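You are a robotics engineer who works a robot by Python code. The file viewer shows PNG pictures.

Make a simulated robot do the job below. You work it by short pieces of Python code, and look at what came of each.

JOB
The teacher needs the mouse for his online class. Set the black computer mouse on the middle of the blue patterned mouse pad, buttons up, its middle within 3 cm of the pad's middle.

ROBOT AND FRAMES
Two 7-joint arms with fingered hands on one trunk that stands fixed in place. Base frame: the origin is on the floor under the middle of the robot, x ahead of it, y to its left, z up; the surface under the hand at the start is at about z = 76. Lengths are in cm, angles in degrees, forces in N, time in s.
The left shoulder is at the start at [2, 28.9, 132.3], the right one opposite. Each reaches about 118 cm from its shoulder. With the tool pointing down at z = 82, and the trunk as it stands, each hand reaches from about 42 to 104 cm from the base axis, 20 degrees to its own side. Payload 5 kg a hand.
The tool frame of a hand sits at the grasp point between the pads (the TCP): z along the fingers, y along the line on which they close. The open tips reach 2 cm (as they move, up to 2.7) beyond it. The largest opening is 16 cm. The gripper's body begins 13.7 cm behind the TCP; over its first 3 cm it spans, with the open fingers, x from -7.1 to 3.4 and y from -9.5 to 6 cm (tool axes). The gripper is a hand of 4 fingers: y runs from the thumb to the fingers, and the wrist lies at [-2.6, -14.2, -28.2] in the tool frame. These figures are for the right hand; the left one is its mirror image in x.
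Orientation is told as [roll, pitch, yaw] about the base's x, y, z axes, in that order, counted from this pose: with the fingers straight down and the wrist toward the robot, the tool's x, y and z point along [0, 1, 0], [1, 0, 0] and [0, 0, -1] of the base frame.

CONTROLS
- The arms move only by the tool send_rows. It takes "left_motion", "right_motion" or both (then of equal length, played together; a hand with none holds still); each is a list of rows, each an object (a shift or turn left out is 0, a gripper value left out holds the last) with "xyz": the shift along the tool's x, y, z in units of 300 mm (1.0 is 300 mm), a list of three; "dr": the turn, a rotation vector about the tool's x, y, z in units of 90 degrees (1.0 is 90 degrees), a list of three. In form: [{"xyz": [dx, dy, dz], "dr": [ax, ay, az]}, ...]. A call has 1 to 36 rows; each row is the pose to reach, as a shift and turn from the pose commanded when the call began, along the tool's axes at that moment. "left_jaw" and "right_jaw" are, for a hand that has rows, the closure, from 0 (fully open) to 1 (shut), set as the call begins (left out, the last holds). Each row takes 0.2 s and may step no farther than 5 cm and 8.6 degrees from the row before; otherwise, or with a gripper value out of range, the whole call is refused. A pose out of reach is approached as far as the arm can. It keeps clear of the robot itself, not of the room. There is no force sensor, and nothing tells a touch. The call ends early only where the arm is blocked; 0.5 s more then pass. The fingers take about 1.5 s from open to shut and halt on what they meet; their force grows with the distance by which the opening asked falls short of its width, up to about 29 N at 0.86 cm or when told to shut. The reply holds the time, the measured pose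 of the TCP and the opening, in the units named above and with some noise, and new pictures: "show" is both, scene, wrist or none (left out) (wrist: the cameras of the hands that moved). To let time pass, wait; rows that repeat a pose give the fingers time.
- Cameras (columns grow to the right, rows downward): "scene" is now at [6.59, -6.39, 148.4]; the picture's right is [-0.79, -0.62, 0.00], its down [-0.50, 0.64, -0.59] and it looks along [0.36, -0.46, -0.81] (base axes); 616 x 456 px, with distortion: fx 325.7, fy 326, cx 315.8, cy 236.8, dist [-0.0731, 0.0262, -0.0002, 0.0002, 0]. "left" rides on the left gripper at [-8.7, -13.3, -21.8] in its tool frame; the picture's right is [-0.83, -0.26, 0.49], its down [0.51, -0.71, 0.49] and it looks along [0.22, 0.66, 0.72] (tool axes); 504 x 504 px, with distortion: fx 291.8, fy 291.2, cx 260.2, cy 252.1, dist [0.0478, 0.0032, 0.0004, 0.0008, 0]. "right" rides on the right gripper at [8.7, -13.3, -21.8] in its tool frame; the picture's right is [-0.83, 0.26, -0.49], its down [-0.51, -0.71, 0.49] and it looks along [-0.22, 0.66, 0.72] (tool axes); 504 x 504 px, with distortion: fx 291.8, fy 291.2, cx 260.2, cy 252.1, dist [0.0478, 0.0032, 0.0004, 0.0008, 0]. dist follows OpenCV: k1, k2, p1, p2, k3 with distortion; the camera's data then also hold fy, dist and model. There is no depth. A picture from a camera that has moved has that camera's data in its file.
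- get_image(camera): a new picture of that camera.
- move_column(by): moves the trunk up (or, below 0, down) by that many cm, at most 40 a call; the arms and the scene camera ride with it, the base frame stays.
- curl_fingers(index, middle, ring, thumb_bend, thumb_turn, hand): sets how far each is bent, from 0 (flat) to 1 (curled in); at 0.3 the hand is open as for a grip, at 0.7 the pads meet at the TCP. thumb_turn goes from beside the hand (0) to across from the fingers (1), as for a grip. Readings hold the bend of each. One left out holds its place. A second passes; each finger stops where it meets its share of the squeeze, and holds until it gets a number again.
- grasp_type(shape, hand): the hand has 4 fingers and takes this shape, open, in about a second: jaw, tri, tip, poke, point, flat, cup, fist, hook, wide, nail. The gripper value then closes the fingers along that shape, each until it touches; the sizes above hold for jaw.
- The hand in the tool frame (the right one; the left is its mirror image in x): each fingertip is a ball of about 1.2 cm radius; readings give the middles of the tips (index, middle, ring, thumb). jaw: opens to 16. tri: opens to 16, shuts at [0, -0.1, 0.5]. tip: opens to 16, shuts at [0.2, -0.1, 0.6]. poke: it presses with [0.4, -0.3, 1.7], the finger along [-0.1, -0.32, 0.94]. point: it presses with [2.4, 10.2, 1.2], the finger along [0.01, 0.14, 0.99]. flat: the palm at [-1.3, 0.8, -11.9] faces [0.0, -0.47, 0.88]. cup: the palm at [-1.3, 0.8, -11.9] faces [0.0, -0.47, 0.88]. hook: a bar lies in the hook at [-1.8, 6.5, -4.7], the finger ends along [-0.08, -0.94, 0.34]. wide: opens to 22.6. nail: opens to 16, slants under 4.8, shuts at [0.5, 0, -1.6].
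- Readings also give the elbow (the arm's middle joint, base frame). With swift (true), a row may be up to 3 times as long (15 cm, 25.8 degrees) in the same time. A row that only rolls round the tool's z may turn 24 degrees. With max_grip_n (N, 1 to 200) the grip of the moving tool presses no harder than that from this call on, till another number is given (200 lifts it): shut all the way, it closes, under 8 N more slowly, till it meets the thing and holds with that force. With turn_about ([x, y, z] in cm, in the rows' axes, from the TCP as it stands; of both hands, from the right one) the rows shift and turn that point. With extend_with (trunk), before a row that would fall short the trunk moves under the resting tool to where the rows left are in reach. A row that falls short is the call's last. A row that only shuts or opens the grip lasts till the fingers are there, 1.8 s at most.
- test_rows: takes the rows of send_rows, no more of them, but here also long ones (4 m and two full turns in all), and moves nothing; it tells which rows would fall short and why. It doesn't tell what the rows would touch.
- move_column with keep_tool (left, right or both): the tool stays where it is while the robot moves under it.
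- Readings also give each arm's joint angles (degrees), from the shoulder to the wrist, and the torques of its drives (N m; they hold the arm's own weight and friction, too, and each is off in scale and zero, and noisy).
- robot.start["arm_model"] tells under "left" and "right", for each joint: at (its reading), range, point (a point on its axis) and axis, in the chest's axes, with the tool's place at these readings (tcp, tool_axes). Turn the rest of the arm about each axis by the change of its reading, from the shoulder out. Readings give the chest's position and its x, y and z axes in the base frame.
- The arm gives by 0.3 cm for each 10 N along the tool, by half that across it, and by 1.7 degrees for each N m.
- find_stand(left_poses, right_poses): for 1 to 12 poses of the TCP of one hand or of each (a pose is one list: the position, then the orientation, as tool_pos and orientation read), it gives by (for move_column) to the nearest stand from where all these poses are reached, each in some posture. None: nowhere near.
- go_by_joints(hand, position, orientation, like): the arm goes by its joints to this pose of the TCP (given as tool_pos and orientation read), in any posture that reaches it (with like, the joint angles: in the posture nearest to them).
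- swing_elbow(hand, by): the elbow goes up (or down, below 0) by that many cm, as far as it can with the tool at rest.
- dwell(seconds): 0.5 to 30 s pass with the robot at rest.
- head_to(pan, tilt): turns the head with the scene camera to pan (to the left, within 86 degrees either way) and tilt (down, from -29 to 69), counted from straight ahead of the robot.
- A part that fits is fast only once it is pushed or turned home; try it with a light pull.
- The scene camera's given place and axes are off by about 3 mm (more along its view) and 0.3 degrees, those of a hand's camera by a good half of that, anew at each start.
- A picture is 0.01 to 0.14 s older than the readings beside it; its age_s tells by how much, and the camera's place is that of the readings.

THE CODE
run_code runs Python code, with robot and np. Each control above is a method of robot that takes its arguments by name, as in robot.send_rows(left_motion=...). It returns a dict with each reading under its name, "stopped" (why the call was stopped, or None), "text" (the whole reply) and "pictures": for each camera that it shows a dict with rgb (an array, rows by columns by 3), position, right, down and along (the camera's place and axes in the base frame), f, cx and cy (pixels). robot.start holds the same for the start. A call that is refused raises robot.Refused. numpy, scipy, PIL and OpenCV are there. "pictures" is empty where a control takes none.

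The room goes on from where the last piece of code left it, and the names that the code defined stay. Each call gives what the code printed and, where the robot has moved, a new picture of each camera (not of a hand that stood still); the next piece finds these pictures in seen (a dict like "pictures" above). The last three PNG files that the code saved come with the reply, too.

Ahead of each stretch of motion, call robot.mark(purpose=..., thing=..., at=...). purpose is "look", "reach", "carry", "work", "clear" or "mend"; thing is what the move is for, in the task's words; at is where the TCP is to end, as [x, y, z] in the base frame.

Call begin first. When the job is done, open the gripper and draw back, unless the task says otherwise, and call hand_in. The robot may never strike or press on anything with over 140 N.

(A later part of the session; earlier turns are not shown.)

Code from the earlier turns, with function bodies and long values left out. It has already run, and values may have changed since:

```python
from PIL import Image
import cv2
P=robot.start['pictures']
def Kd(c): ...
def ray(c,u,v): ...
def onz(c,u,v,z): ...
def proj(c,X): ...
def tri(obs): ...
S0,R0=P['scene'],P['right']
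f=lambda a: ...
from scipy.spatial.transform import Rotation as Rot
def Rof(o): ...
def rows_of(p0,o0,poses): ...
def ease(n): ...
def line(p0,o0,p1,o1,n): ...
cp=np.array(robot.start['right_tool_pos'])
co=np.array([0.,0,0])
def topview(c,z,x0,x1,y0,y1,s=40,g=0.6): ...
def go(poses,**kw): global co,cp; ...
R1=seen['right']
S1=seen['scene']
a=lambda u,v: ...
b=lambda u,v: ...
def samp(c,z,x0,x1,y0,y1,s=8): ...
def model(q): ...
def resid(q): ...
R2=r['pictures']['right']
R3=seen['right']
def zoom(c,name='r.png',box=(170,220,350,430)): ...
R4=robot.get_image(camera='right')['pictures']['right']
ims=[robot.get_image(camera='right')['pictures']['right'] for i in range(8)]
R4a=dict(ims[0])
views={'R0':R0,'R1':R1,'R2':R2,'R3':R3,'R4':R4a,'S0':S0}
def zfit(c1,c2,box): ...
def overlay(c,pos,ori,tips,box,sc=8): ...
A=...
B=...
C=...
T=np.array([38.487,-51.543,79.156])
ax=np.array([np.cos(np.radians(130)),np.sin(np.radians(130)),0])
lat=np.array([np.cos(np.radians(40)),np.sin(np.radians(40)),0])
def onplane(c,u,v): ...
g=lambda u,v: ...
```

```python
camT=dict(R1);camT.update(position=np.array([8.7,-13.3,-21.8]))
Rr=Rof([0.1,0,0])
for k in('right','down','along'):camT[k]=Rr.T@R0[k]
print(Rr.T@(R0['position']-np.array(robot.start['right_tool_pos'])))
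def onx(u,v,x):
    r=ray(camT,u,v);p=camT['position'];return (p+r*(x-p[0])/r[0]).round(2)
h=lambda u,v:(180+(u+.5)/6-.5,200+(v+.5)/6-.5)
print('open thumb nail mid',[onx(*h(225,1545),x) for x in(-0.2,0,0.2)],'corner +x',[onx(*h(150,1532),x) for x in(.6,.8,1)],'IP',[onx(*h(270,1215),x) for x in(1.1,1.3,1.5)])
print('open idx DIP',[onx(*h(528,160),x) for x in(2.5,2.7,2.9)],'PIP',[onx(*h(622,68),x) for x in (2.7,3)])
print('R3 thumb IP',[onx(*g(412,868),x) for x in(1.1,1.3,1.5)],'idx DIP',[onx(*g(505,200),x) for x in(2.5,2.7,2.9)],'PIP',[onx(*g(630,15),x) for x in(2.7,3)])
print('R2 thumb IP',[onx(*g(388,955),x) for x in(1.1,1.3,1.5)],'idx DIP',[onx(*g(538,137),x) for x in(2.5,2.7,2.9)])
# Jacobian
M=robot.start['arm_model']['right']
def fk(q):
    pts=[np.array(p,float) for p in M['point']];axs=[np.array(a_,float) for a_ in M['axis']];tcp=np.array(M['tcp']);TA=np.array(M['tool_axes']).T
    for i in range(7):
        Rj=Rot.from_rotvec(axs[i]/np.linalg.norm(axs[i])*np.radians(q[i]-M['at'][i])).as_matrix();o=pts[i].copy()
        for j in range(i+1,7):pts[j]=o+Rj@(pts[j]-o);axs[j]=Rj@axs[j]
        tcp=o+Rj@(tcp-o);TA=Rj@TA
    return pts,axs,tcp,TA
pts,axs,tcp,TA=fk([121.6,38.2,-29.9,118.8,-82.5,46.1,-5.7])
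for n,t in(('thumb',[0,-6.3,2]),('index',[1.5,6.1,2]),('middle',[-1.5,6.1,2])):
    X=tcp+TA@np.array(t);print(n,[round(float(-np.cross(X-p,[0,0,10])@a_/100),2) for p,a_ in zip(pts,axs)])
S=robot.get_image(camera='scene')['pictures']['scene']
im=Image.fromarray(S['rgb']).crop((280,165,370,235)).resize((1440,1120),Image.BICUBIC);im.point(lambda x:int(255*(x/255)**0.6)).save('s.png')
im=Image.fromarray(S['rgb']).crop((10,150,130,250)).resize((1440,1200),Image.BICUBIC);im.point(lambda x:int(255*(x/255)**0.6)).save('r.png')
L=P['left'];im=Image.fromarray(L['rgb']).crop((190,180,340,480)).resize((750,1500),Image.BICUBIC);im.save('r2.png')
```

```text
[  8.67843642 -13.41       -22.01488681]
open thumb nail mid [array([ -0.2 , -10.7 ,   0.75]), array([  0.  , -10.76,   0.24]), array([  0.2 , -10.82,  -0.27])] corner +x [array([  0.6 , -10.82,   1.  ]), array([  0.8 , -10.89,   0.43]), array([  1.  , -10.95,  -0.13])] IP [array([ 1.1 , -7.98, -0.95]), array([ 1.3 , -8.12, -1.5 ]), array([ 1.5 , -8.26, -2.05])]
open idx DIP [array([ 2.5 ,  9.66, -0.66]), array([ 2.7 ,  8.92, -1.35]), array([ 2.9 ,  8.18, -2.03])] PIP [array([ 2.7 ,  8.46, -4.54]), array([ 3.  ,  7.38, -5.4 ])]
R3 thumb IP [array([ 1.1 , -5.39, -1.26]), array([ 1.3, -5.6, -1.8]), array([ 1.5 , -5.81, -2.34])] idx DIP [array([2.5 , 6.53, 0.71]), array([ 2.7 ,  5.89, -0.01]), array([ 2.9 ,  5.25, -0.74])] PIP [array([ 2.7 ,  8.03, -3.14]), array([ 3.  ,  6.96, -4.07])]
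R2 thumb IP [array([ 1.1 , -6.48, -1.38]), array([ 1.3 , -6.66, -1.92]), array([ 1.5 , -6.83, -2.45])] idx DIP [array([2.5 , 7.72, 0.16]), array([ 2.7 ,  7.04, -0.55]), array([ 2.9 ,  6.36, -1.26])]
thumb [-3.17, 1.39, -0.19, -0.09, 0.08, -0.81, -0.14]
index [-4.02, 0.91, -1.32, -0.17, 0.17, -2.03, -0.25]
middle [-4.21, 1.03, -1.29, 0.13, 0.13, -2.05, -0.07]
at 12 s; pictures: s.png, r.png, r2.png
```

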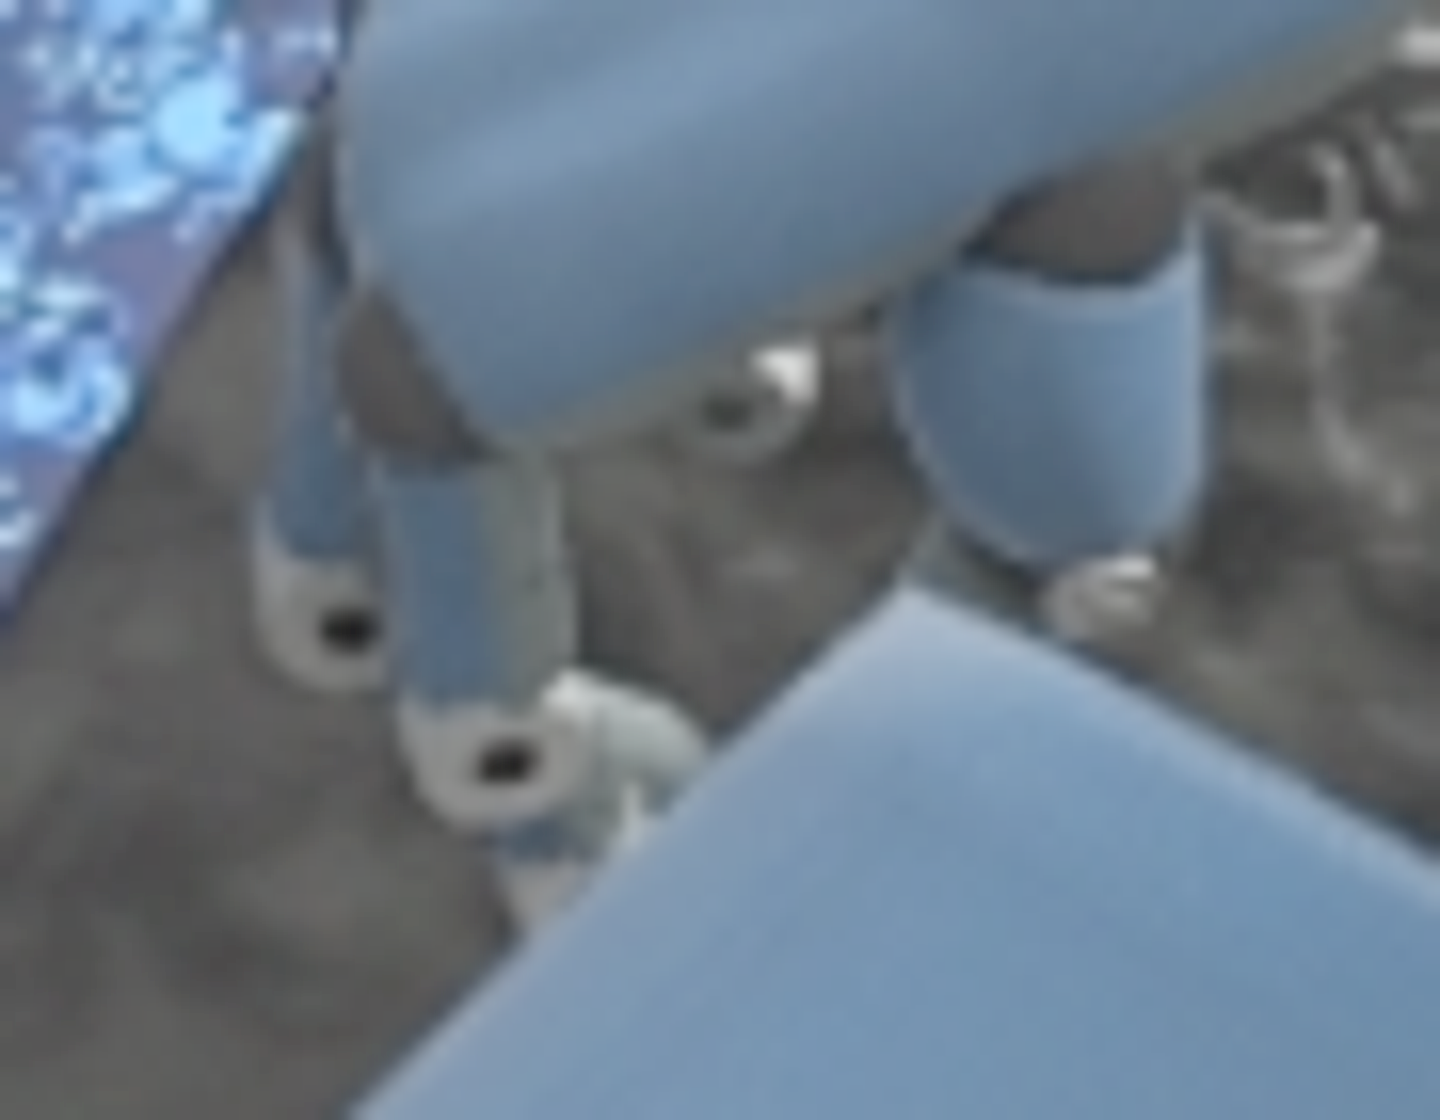

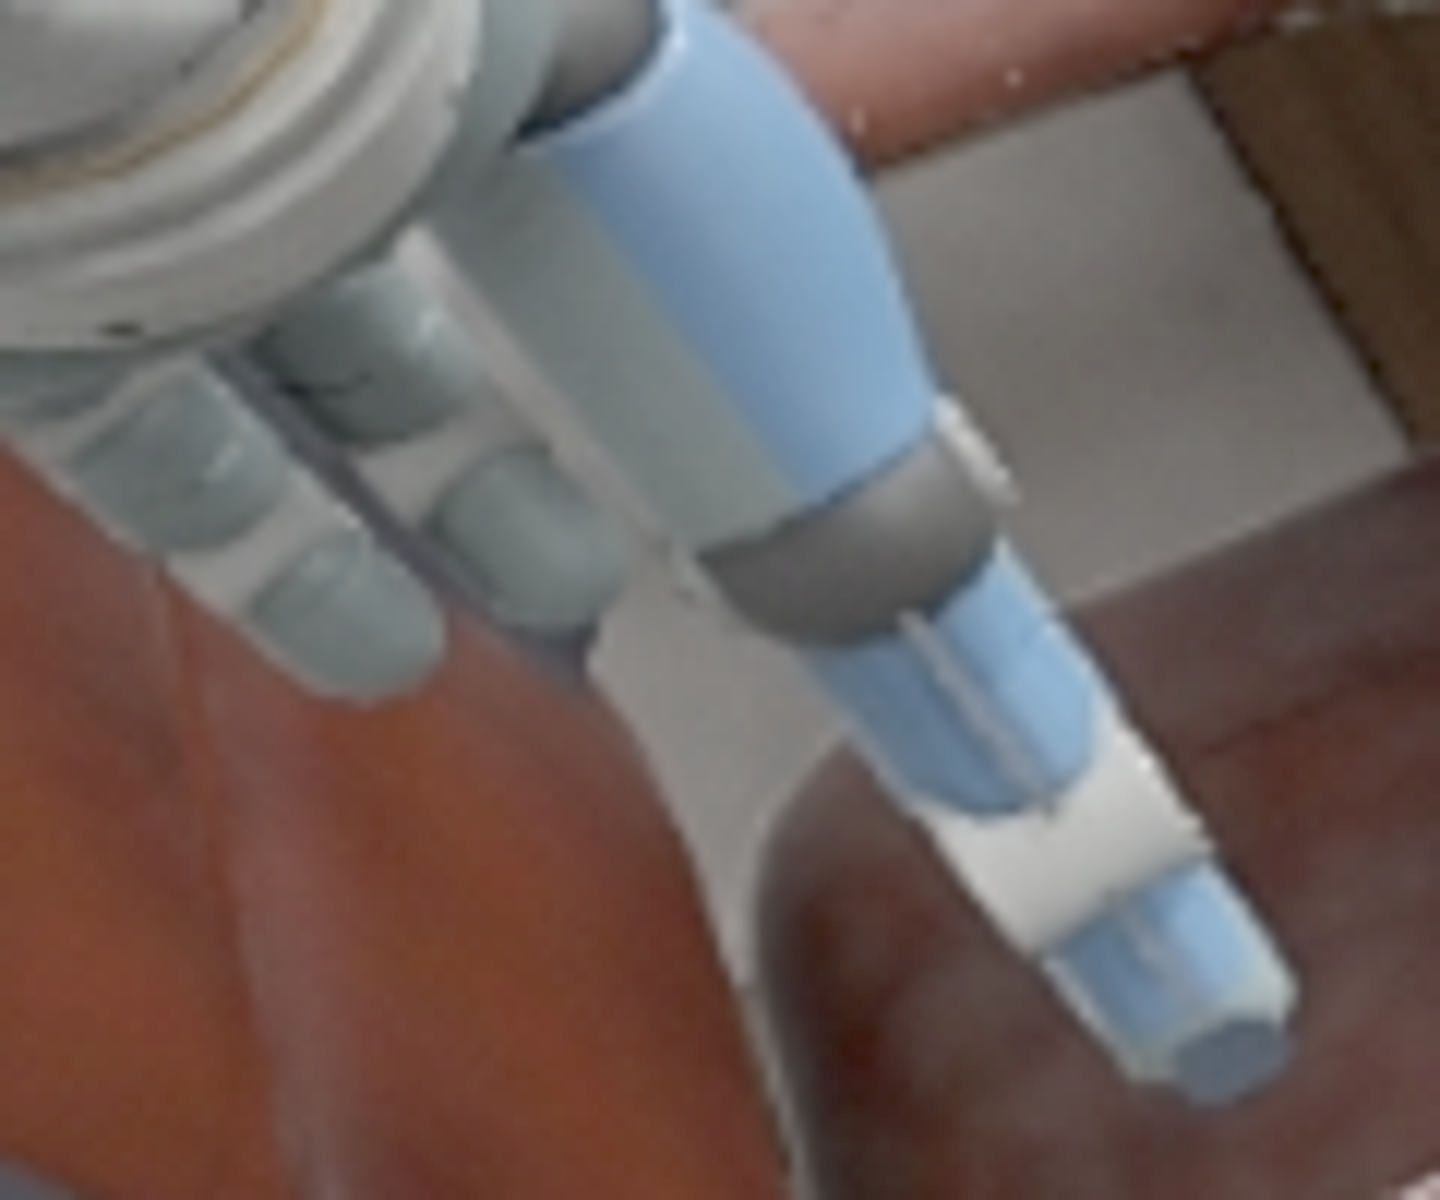

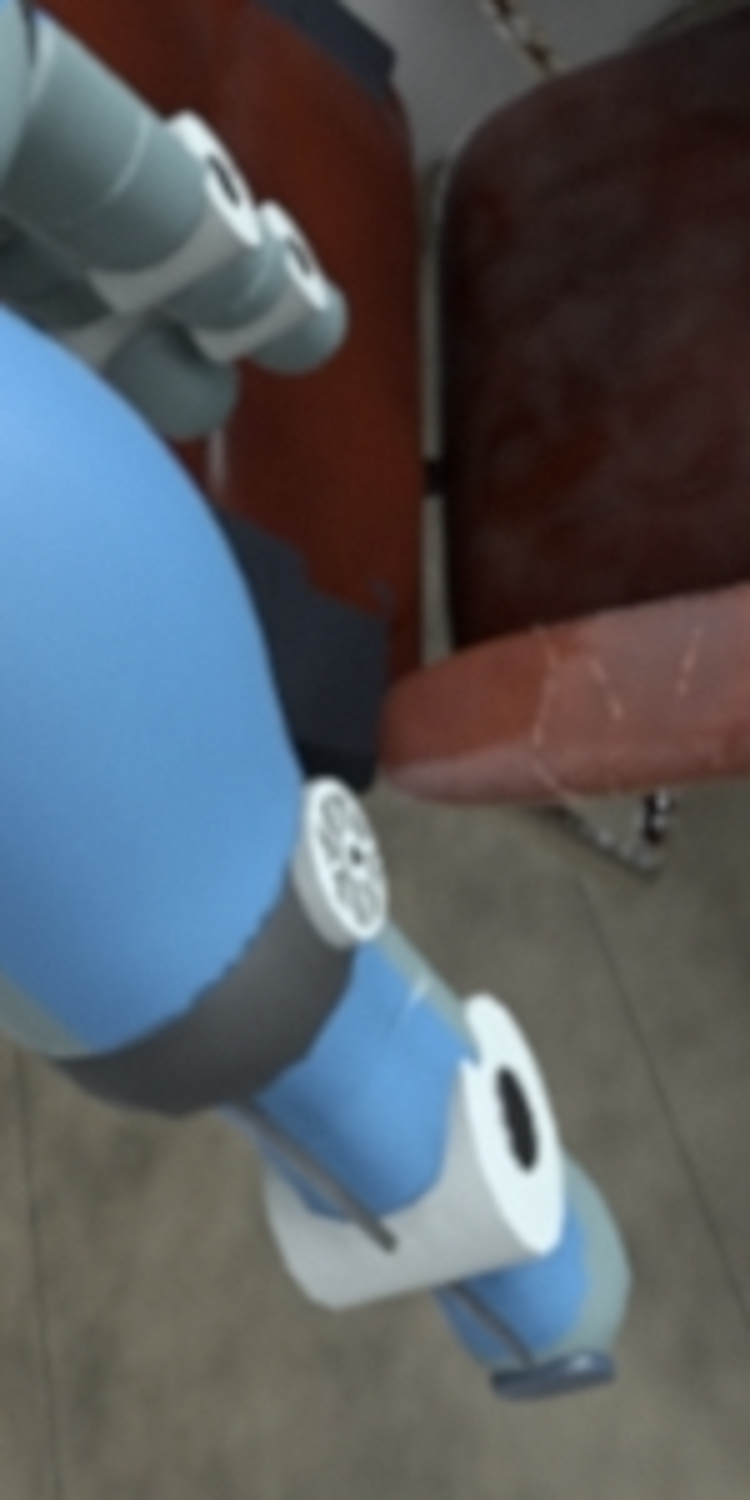

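```python
robot.mark(purpose='mend',thing='black computer mouse',at=[38.65,-51.25,77.9])
o=[0,-3,40]
p1=[38.8,-51.3,81.4];p2=[38.85,-51.3,78.2]
ps=[(cp+(np.array(p1)-cp)*s,co+(np.array(o)-co)*s) for s in(.2,.55,1)]+line(p1,o,p2,o,5)
r=go(ps,right_jaw=0.5)
zoom(robot.get_image(camera='right')['pictures']['right'])
```

```text
stopped None
t 14.4
right_tool_pos [38.74, -51.09, 78.41]
right_orientation [0.1, -2.9, 39.9]
right_finger_gap 7.68
right_shape tri
right_bend [0.5, 0.5, 0.95, 0.52, 1.0]
right_fingertips [[1.46, 5.24, 0.66], [-1.46, 5.14, 0.6], [-4.52, -1.12, -8.74], [-0.05, -5.37, 0.5]]
right_joint angles [122.5, 40.2, -30.4, 118.8, -84.2, 47.7, -6.1]
right_joint torques [33.83, -11.25, -0.46, -4.43, -0.42, 5.87, -0.04]
right_elbow [31.36, -59.07, 147.31]
chest position [0.93, -0.51, 132.18]
at 14 s; pictures: scene, right, r.png
```

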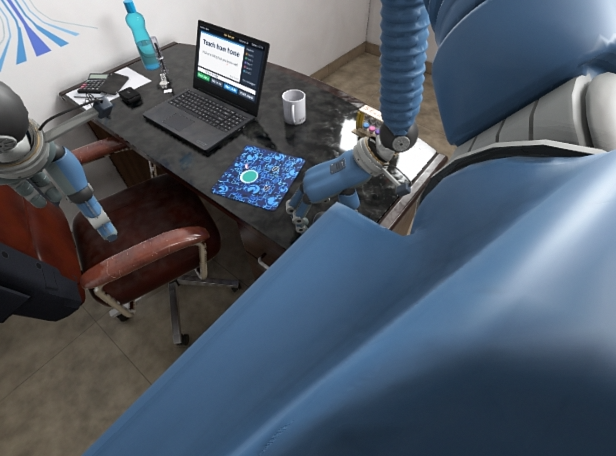

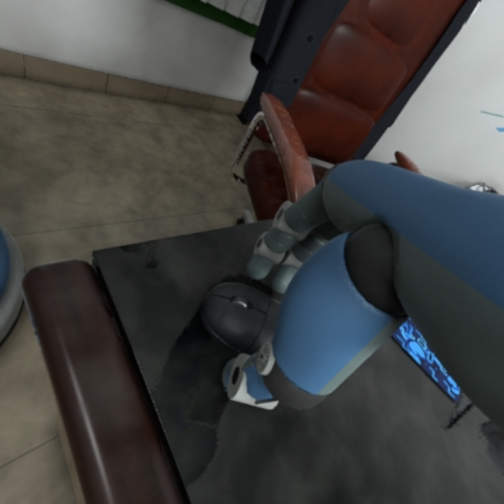

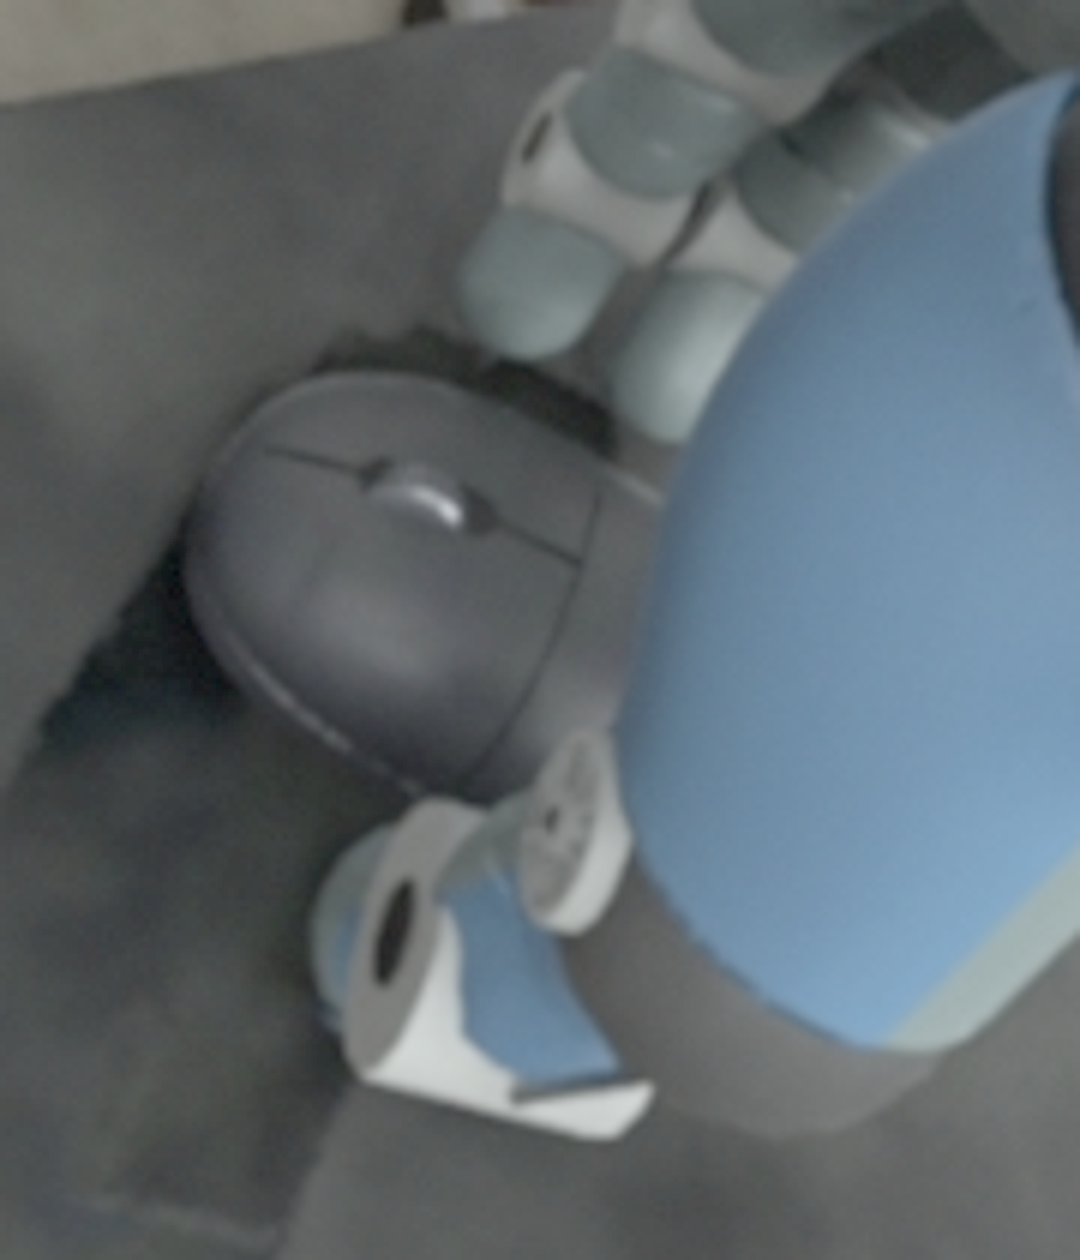

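```python
r=go(line(cp,co,[38.8,-51.4,77.6],co,2))
```

```text
stopped None
t 15.1
right_tool_pos [38.68, -51.3, 78.21]
right_orientation [0.2, -2.6, 39.8]
right_finger_gap 7.68
right_shape tri
right_bend [0.5, 0.5, 0.95, 0.52, 1.0]
right_fingertips [[1.46, 5.24, 0.66], [-1.46, 5.14, 0.6], [-4.52, -1.12, -8.74], [-0.03, -5.33, 0.46]]
right_joint angles [122.2, 40.0, -30.2, 118.6, -84.0, 47.3, -5.8]
right_joint torques [29.07, -10.83, -1.82, -5.66, -0.35, 4.18, -0.13]
right_elbow [31.63, -58.9, 147.19]
chest position [0.81, -0.5, 132.28]
at 15 s; pictures: scene
```

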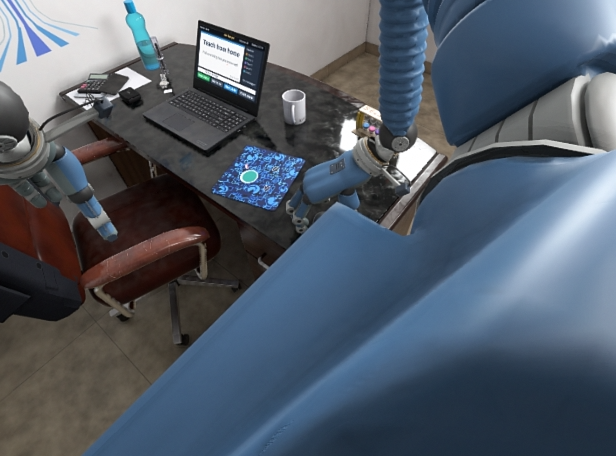

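```python
r=go(line(cp,co,[38.75,-51.35,77.75],[0,1,40],3))
```

```text
stopped None
t 16.1
right_tool_pos [38.6, -51.24, 78.04]
right_orientation [0.3, 0.6, 39.5]
right_finger_gap 7.98
right_shape tri
right_bend [0.5, 0.5, 0.95, 0.5, 1.0]
right_fingertips [[1.46, 5.24, 0.66], [-1.46, 5.14, 0.6], [-4.52, -1.12, -8.74], [0.04, -5.42, 0.52]]
right_joint angles [122.2, 37.7, -29.6, 119.3, -81.9, 44.7, -5.2]
right_joint torques [32.41, -10.95, -1.2, -4.15, -0.48, 4.3, -0.03]
right_elbow [32.77, -57.55, 147.88]
chest position [0.9, -0.36, 132.2]
at 16 s; pictures: scene, right
```

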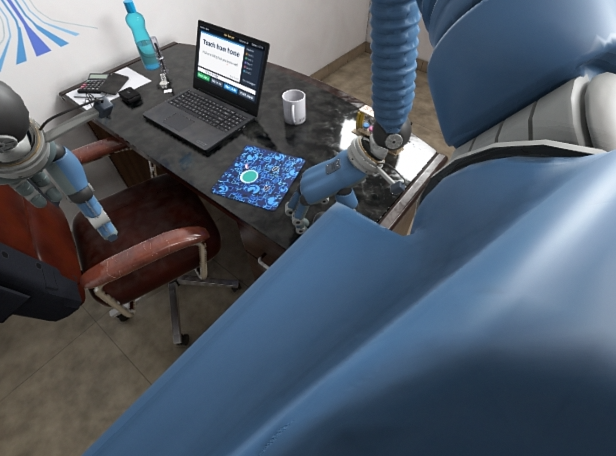

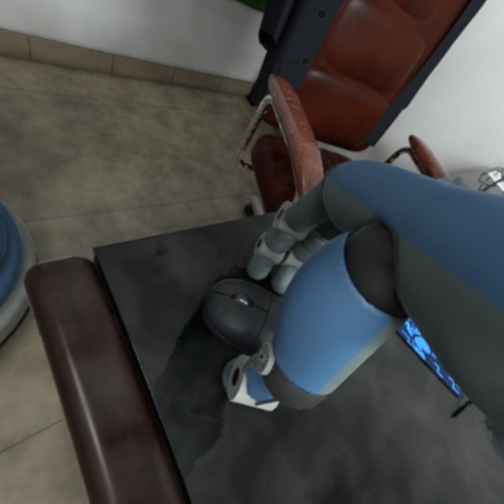

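```python
robot.mark(purpose='reach',thing='black computer mouse',at=[38.6,-51.25,78.0])
p=cp+[0,0,0.05]
r=go([(p,co)]*7,right_jaw=1.0,max_grip_n=6)
R5=robot.get_image(camera='right')['pictures']['right'];zoom(R5)
```

```text
stopped None
t 18.5
right_tool_pos [38.6, -51.16, 77.96]
right_orientation [0.2, 0.7, 39.7]
right_finger_gap 5.36
right_shape tri
right_bend [0.57, 0.57, 1.0, 0.56, 1.0]
right_fingertips [[1.64, 3.68, 0.7], [-1.46, 3.8, 0.58], [-4.47, -0.78, -10.23], [0.02, -4.31, 0.47]]
right_joint angles [122.2, 37.6, -29.6, 119.5, -81.7, 44.7, -5.6]
right_joint torques [33.17, -10.46, -1.64, -4.03, -0.56, 5.07, 0.04]
right_elbow [32.38, -57.76, 148.04]
chest position [0.88, -0.38, 132.2]
at 19 s; pictures: scene, right, r.png
```

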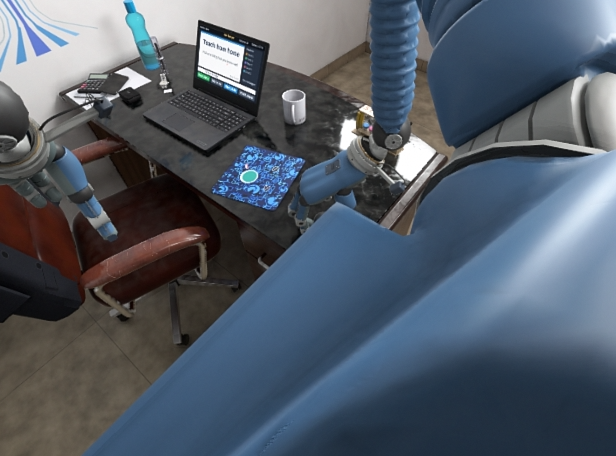

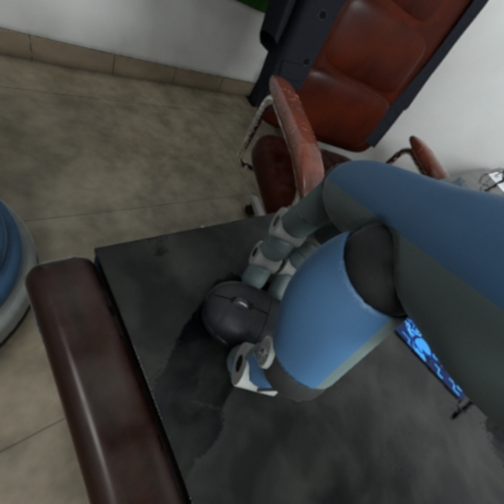

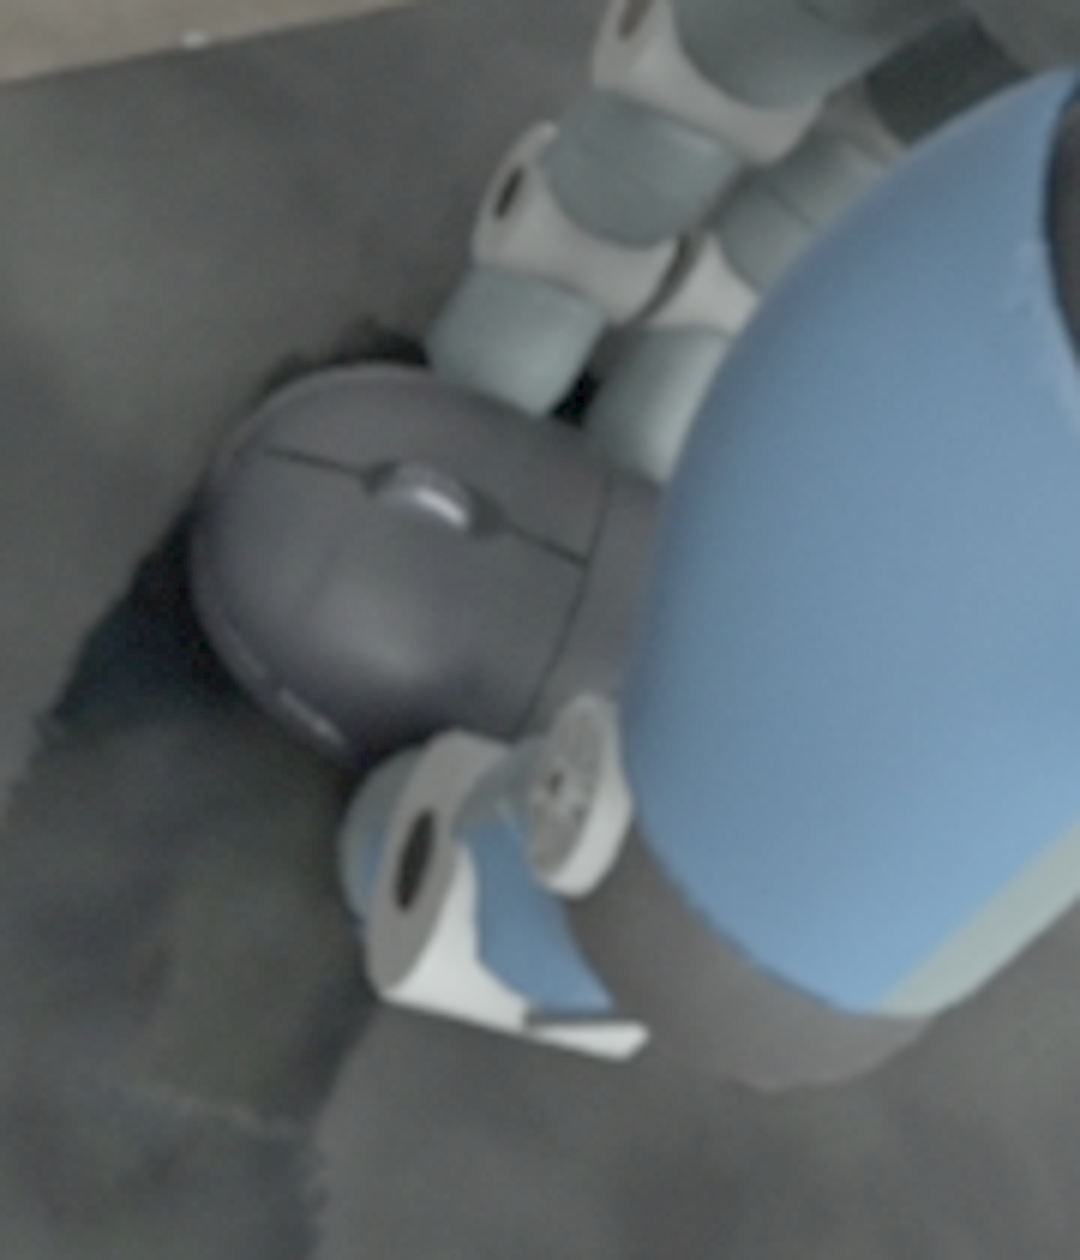

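```python
robot.mark(purpose='carry',thing='black computer mouse',at=[68.6,-56.1,78.4])
r=go(line(cp,co,cp+[0,0,2.5],co,6))
R6=robot.get_image(camera='right')['pictures']['right'];zoom(R6)
```

```text
stopped None
t 20.4
right_tool_pos [38.68, -50.99, 80.46]
right_orientation [0.2, 0.9, 39.8]
right_finger_gap 2.96
right_shape tri
right_bend [0.64, 0.63, 0.95, 0.61, 1.0]
right_fingertips [[1.51, 2.36, 0.72], [-1.48, 2.5, 0.7], [-4.49, -1.1, -8.63], [0.07, -3.11, 0.51]]
right_joint angles [125.6, 35.7, -32.1, 121.5, -83.1, 44.9, -3.7]
right_joint torques [34.55, -12.34, -1.72, -5.0, -0.53, 5.25, 0.03]
right_elbow [32.37, -56.72, 150.7]
chest position [0.9, -0.38, 132.2]
at 20 s; pictures: scene, right, r.png
```

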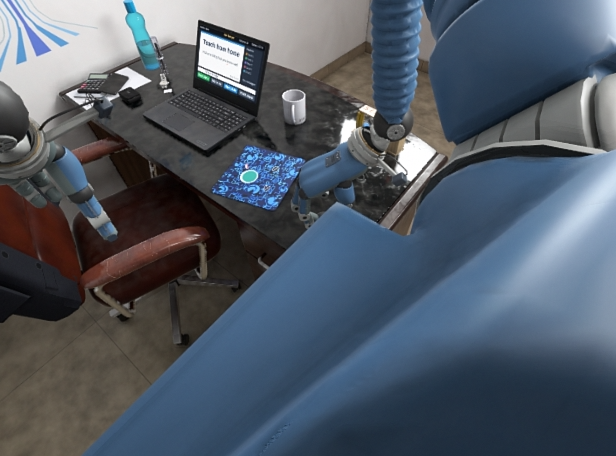

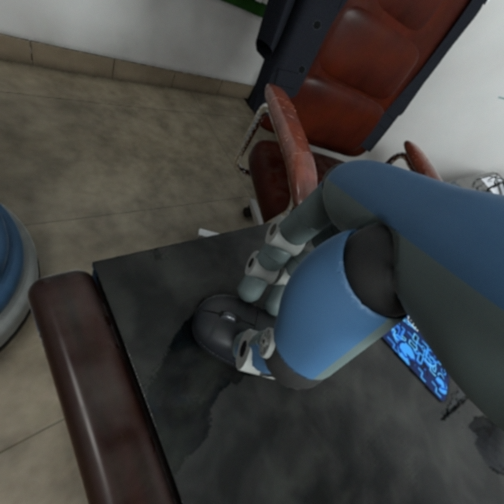

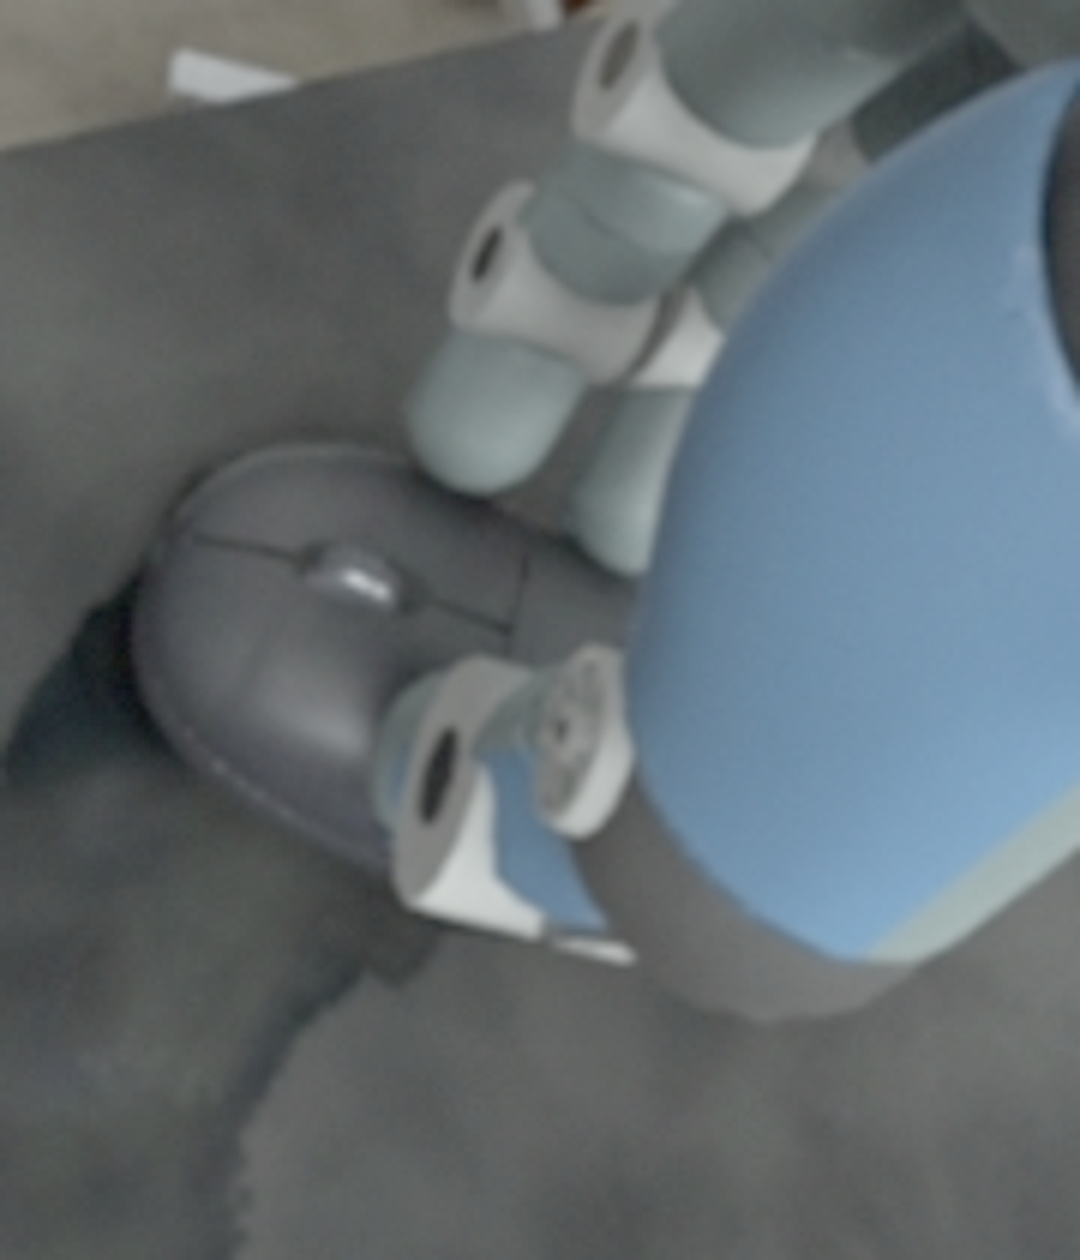

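```python
import time
for i in range(3):
    time.sleep(0.5)
R7=robot.get_image(camera='right')['pictures']['right'];zoom(R7)
t=robot.test_rows(right_motion=[{'xyz':[0,0,0]}]);print(t['text'])
for n,c,uv,wf,pos,ori in(('R2',R2,(574,550),(262,440),[38.78,-51.47,78.02],[0.1,-0.2,39.9]),('R3',R3,(557,574),(232,466),[38.56,-51.48,78.58],[-0.1,0,39.9]),('R5',R5,(587,563),(268,450),[38.6,-51.16,77.96],[0.2,0.7,39.7]),('R6',R6,(511,632),(192,538),[38.68,-50.99,80.46],[0.2,0.9,39.8])):
    X=onz(c,*g(*uv),79.13);Y=onz(c,*g(*wf),78.0);print(n,X.round(2),(Rof(ori).T@(X-pos)).round(2),(Rof(ori).T@(Y-pos)).round(2))
A=overlay(R5,[38.6,-51.16,77.96],[0.2,0.7,39.7],[[1.64,3.68,0.7],[-1.46,3.8,0.58],[0.02,-4.31,0.47]],(190,240,310,410),8)
Image.fromarray(A).save('s.png')
```

```text
every row is in reach
right fingertips at the last pose, as now bent (base frame): [[39.3, -48.6, 79.8], [41.3, -50.9, 79.8], [40.8, -55.3, 89.3], [36.4, -53.1, 80.1]]
R2 [ 38.52 -51.47  79.13] [ 0.17 -0.19 -1.11] [ 4.84 -0.41  0.03]
R3 [ 38.11 -51.6   79.13] [ 0.2  -0.42 -0.55] [ 5.05 -0.77  0.57]
R5 [ 38.37 -51.31  79.13] [ 0.03 -0.28 -1.17] [ 4.8  -0.5  -0.02]
R6 [ 38.37 -51.65  79.13] [-0.31 -0.64  1.34] [ 4.66 -1.14  2.49]
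at 21 s; pictures: scene, right, r.png, s.png
```

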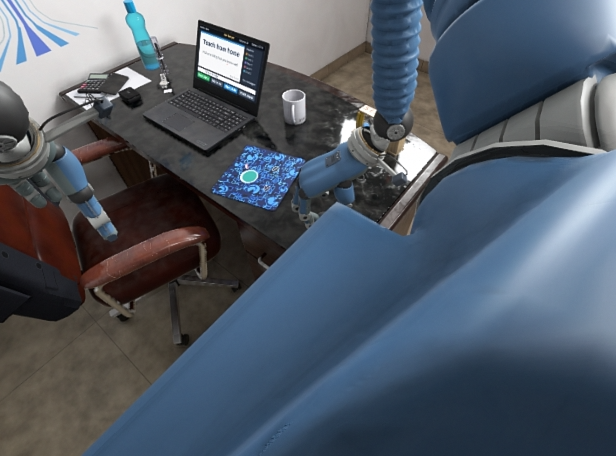

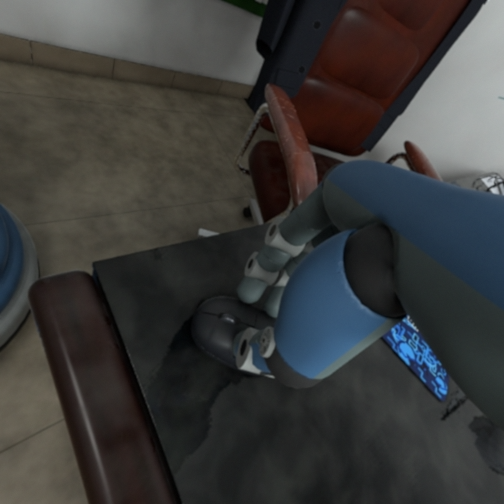

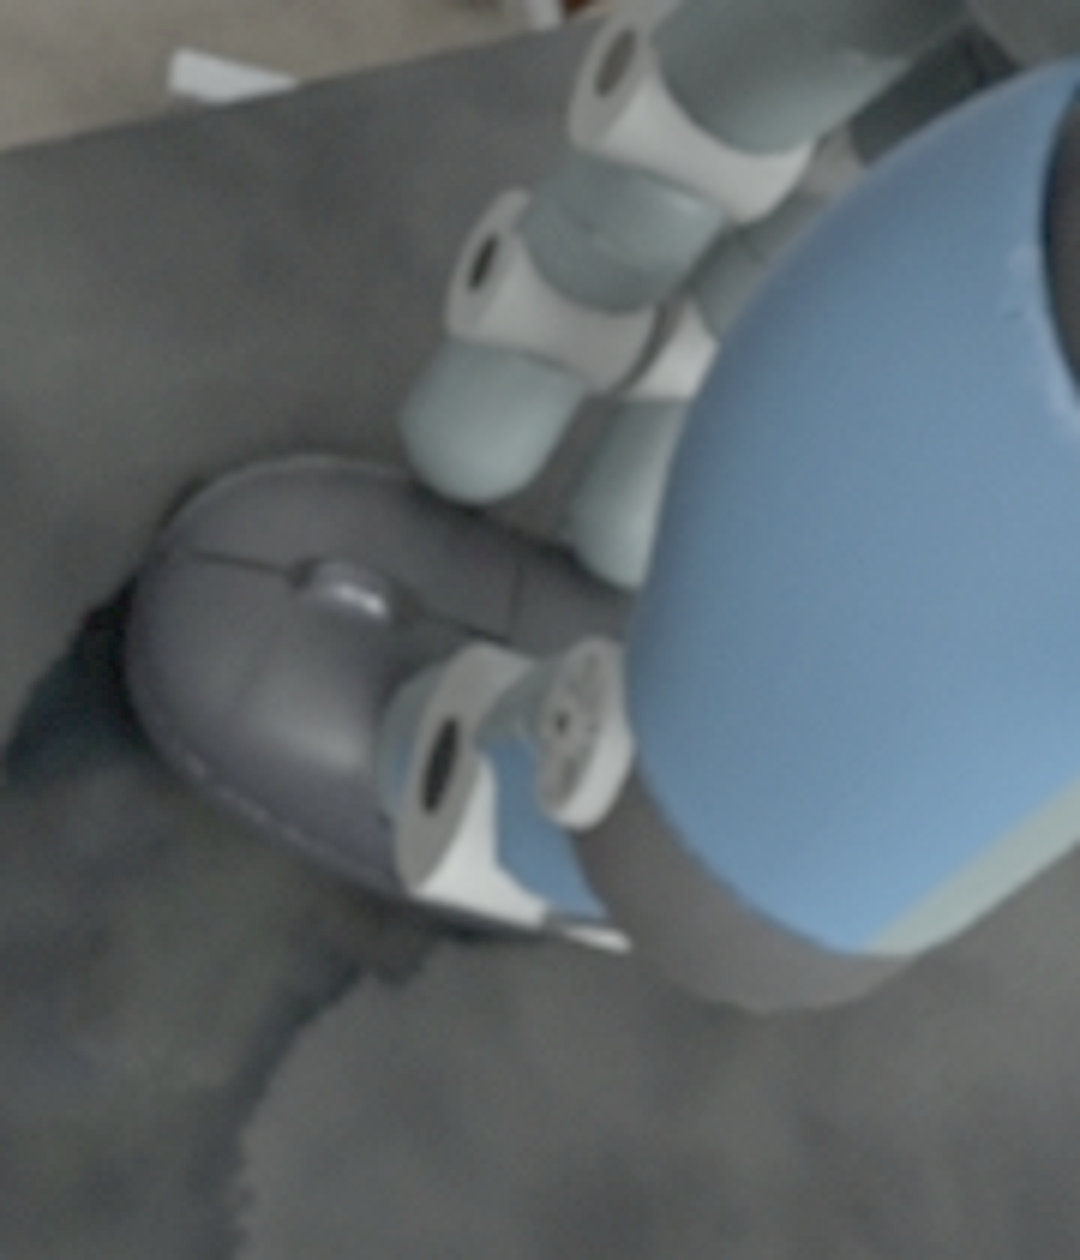

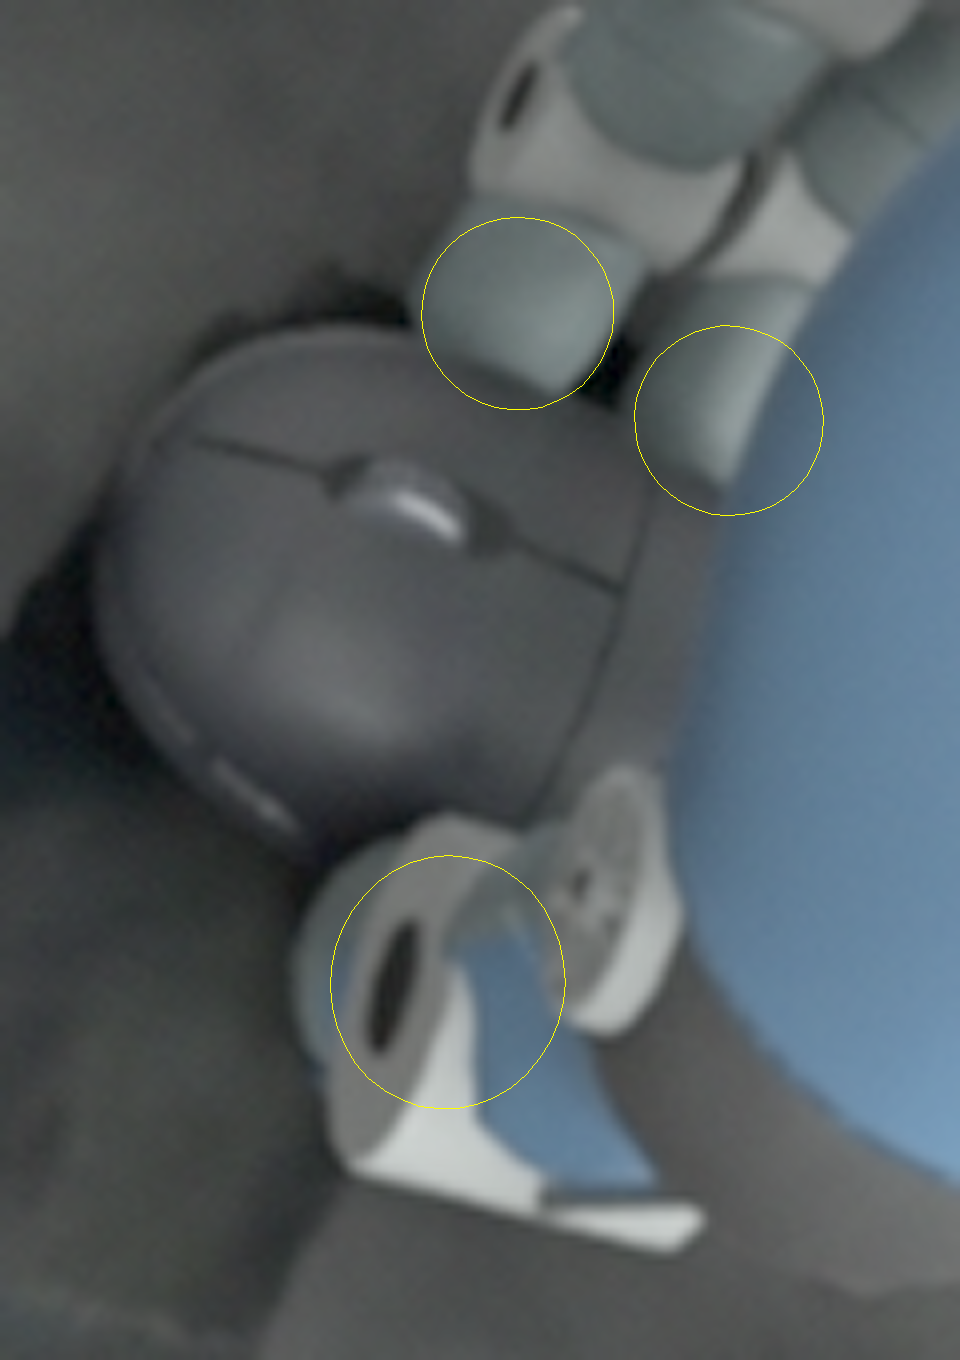

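```python
r=robot.dwell(seconds=0.5);print(r['text'])
```

```text
t: 21.0
left_tool_pos: [68.47, -10.81, 100.68]
left_orientation: [0.1, 0.0, 0.0]
left_finger_gap: 15.94
left_shape: jaw
left_bend: [0.3, 0.3, 0.3, 0.3, 0.97]
left_fingertips: [[-1.16, 9.14, 0.57], [1.89, 9.24, 0.51], [4.84, 9.27, 0.0], [0.05, -9.18, 0.29]]
left_joint angles: [120.9, -2.9, 50.1, 95.2, 77.6, 51.5, -75.2]
left_joint torques: [55.28, 8.59, 19.51, -22.22, -3.98, 0.75, -0.78]
left_elbow: [41.14, 24.05, 153.16]
right_tool_pos: [38.66, -51.0, 80.49]
right_orientation: [0.1, 0.9, 39.8]
right_finger_gap: 1.62
right_shape: tri
right_bend: [0.69, 0.65, 0.95, 0.64, 1.0]
right_fingertips: [[1.63, 1.24, 0.67], [-1.54, 2.19, 0.57], [-4.49, -1.1, -8.63], [-0.02, -2.67, 0.48]]
right_joint angles: [125.7, 35.7, -32.1, 121.5, -83.1, 44.9, -3.7]
right_joint torques: [32.93, -11.28, -0.96, -5.84, -0.28, 5.01, 0.13]
right_elbow: [32.37, -56.72, 150.7]
trunk travel left (down, up): [-32.5, 36.5]
chest position: [0.87, -0.38, 132.2]
chest axes: [[1.0, 0.0, -0.0067], [0.0001, 1.0, 0.0039], [0.0067, -0.0039, 1.0]]
head pan, tilt: [-51.9, 53.7]
at 21 s; pictures: scene, right
```

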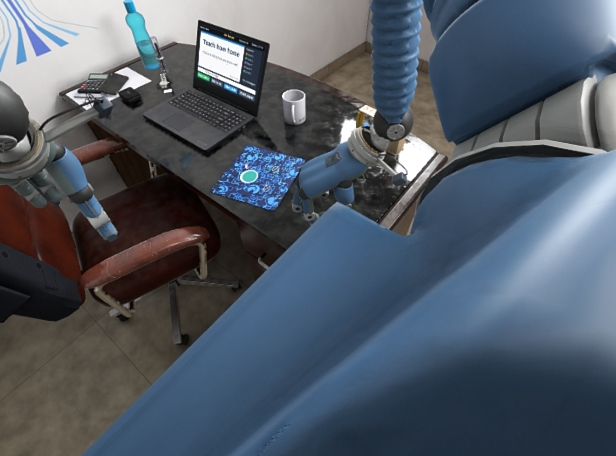

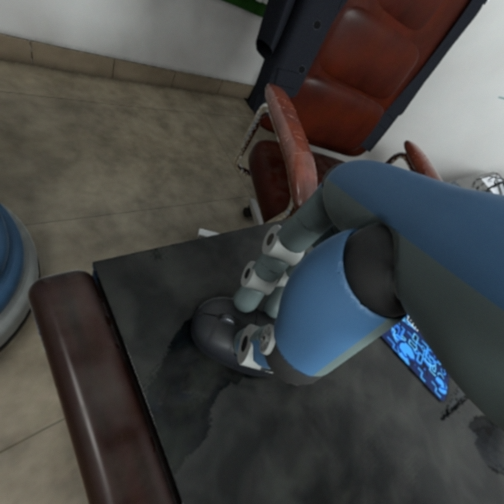

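```python
R8=seen['right'];zoom(R8)
Image.fromarray(np.hstack([topview(R1,77,28,48,-60,-42),topview(R8,77,28,48,-60,-42)])).save('s.png')
for n,c,pp in(('R2',R2,[(262,440),(362,462),(480,510),(574,550)]),('R5',R5,[(268,450),(376,474),(492,519),(587,563)]),('R7',R7,[(188,553),(298,573),(412,609),(511,640)])):
    Q=[onz(c,*g(*p),z) for p,z in zip(pp,(77.9,78.5,79.0,79.13))];d=Q[0]-Q[3]
    print(n,np.round(Q,2).tolist(),np.degrees(np.arctan2(d[1],d[0])))
```

```text
R2 [[35.42, -48.0, 77.9], [36.37, -48.97, 78.5], [37.47, -50.36, 79.0], [38.52, -51.47, 79.13]] 131.8377379532231
R5 [[35.21, -47.77, 77.9], [36.27, -48.8, 78.5], [37.35, -50.15, 79.0], [38.37, -51.31, 79.13]] 131.77245458477188
R7 [[34.68, -48.33, 77.9], [35.86, -49.37, 78.5], [37.06, -50.65, 79.0], [38.31, -51.75, 79.13]] 136.68811457675113
at 21 s; pictures: r.png, s.png
```

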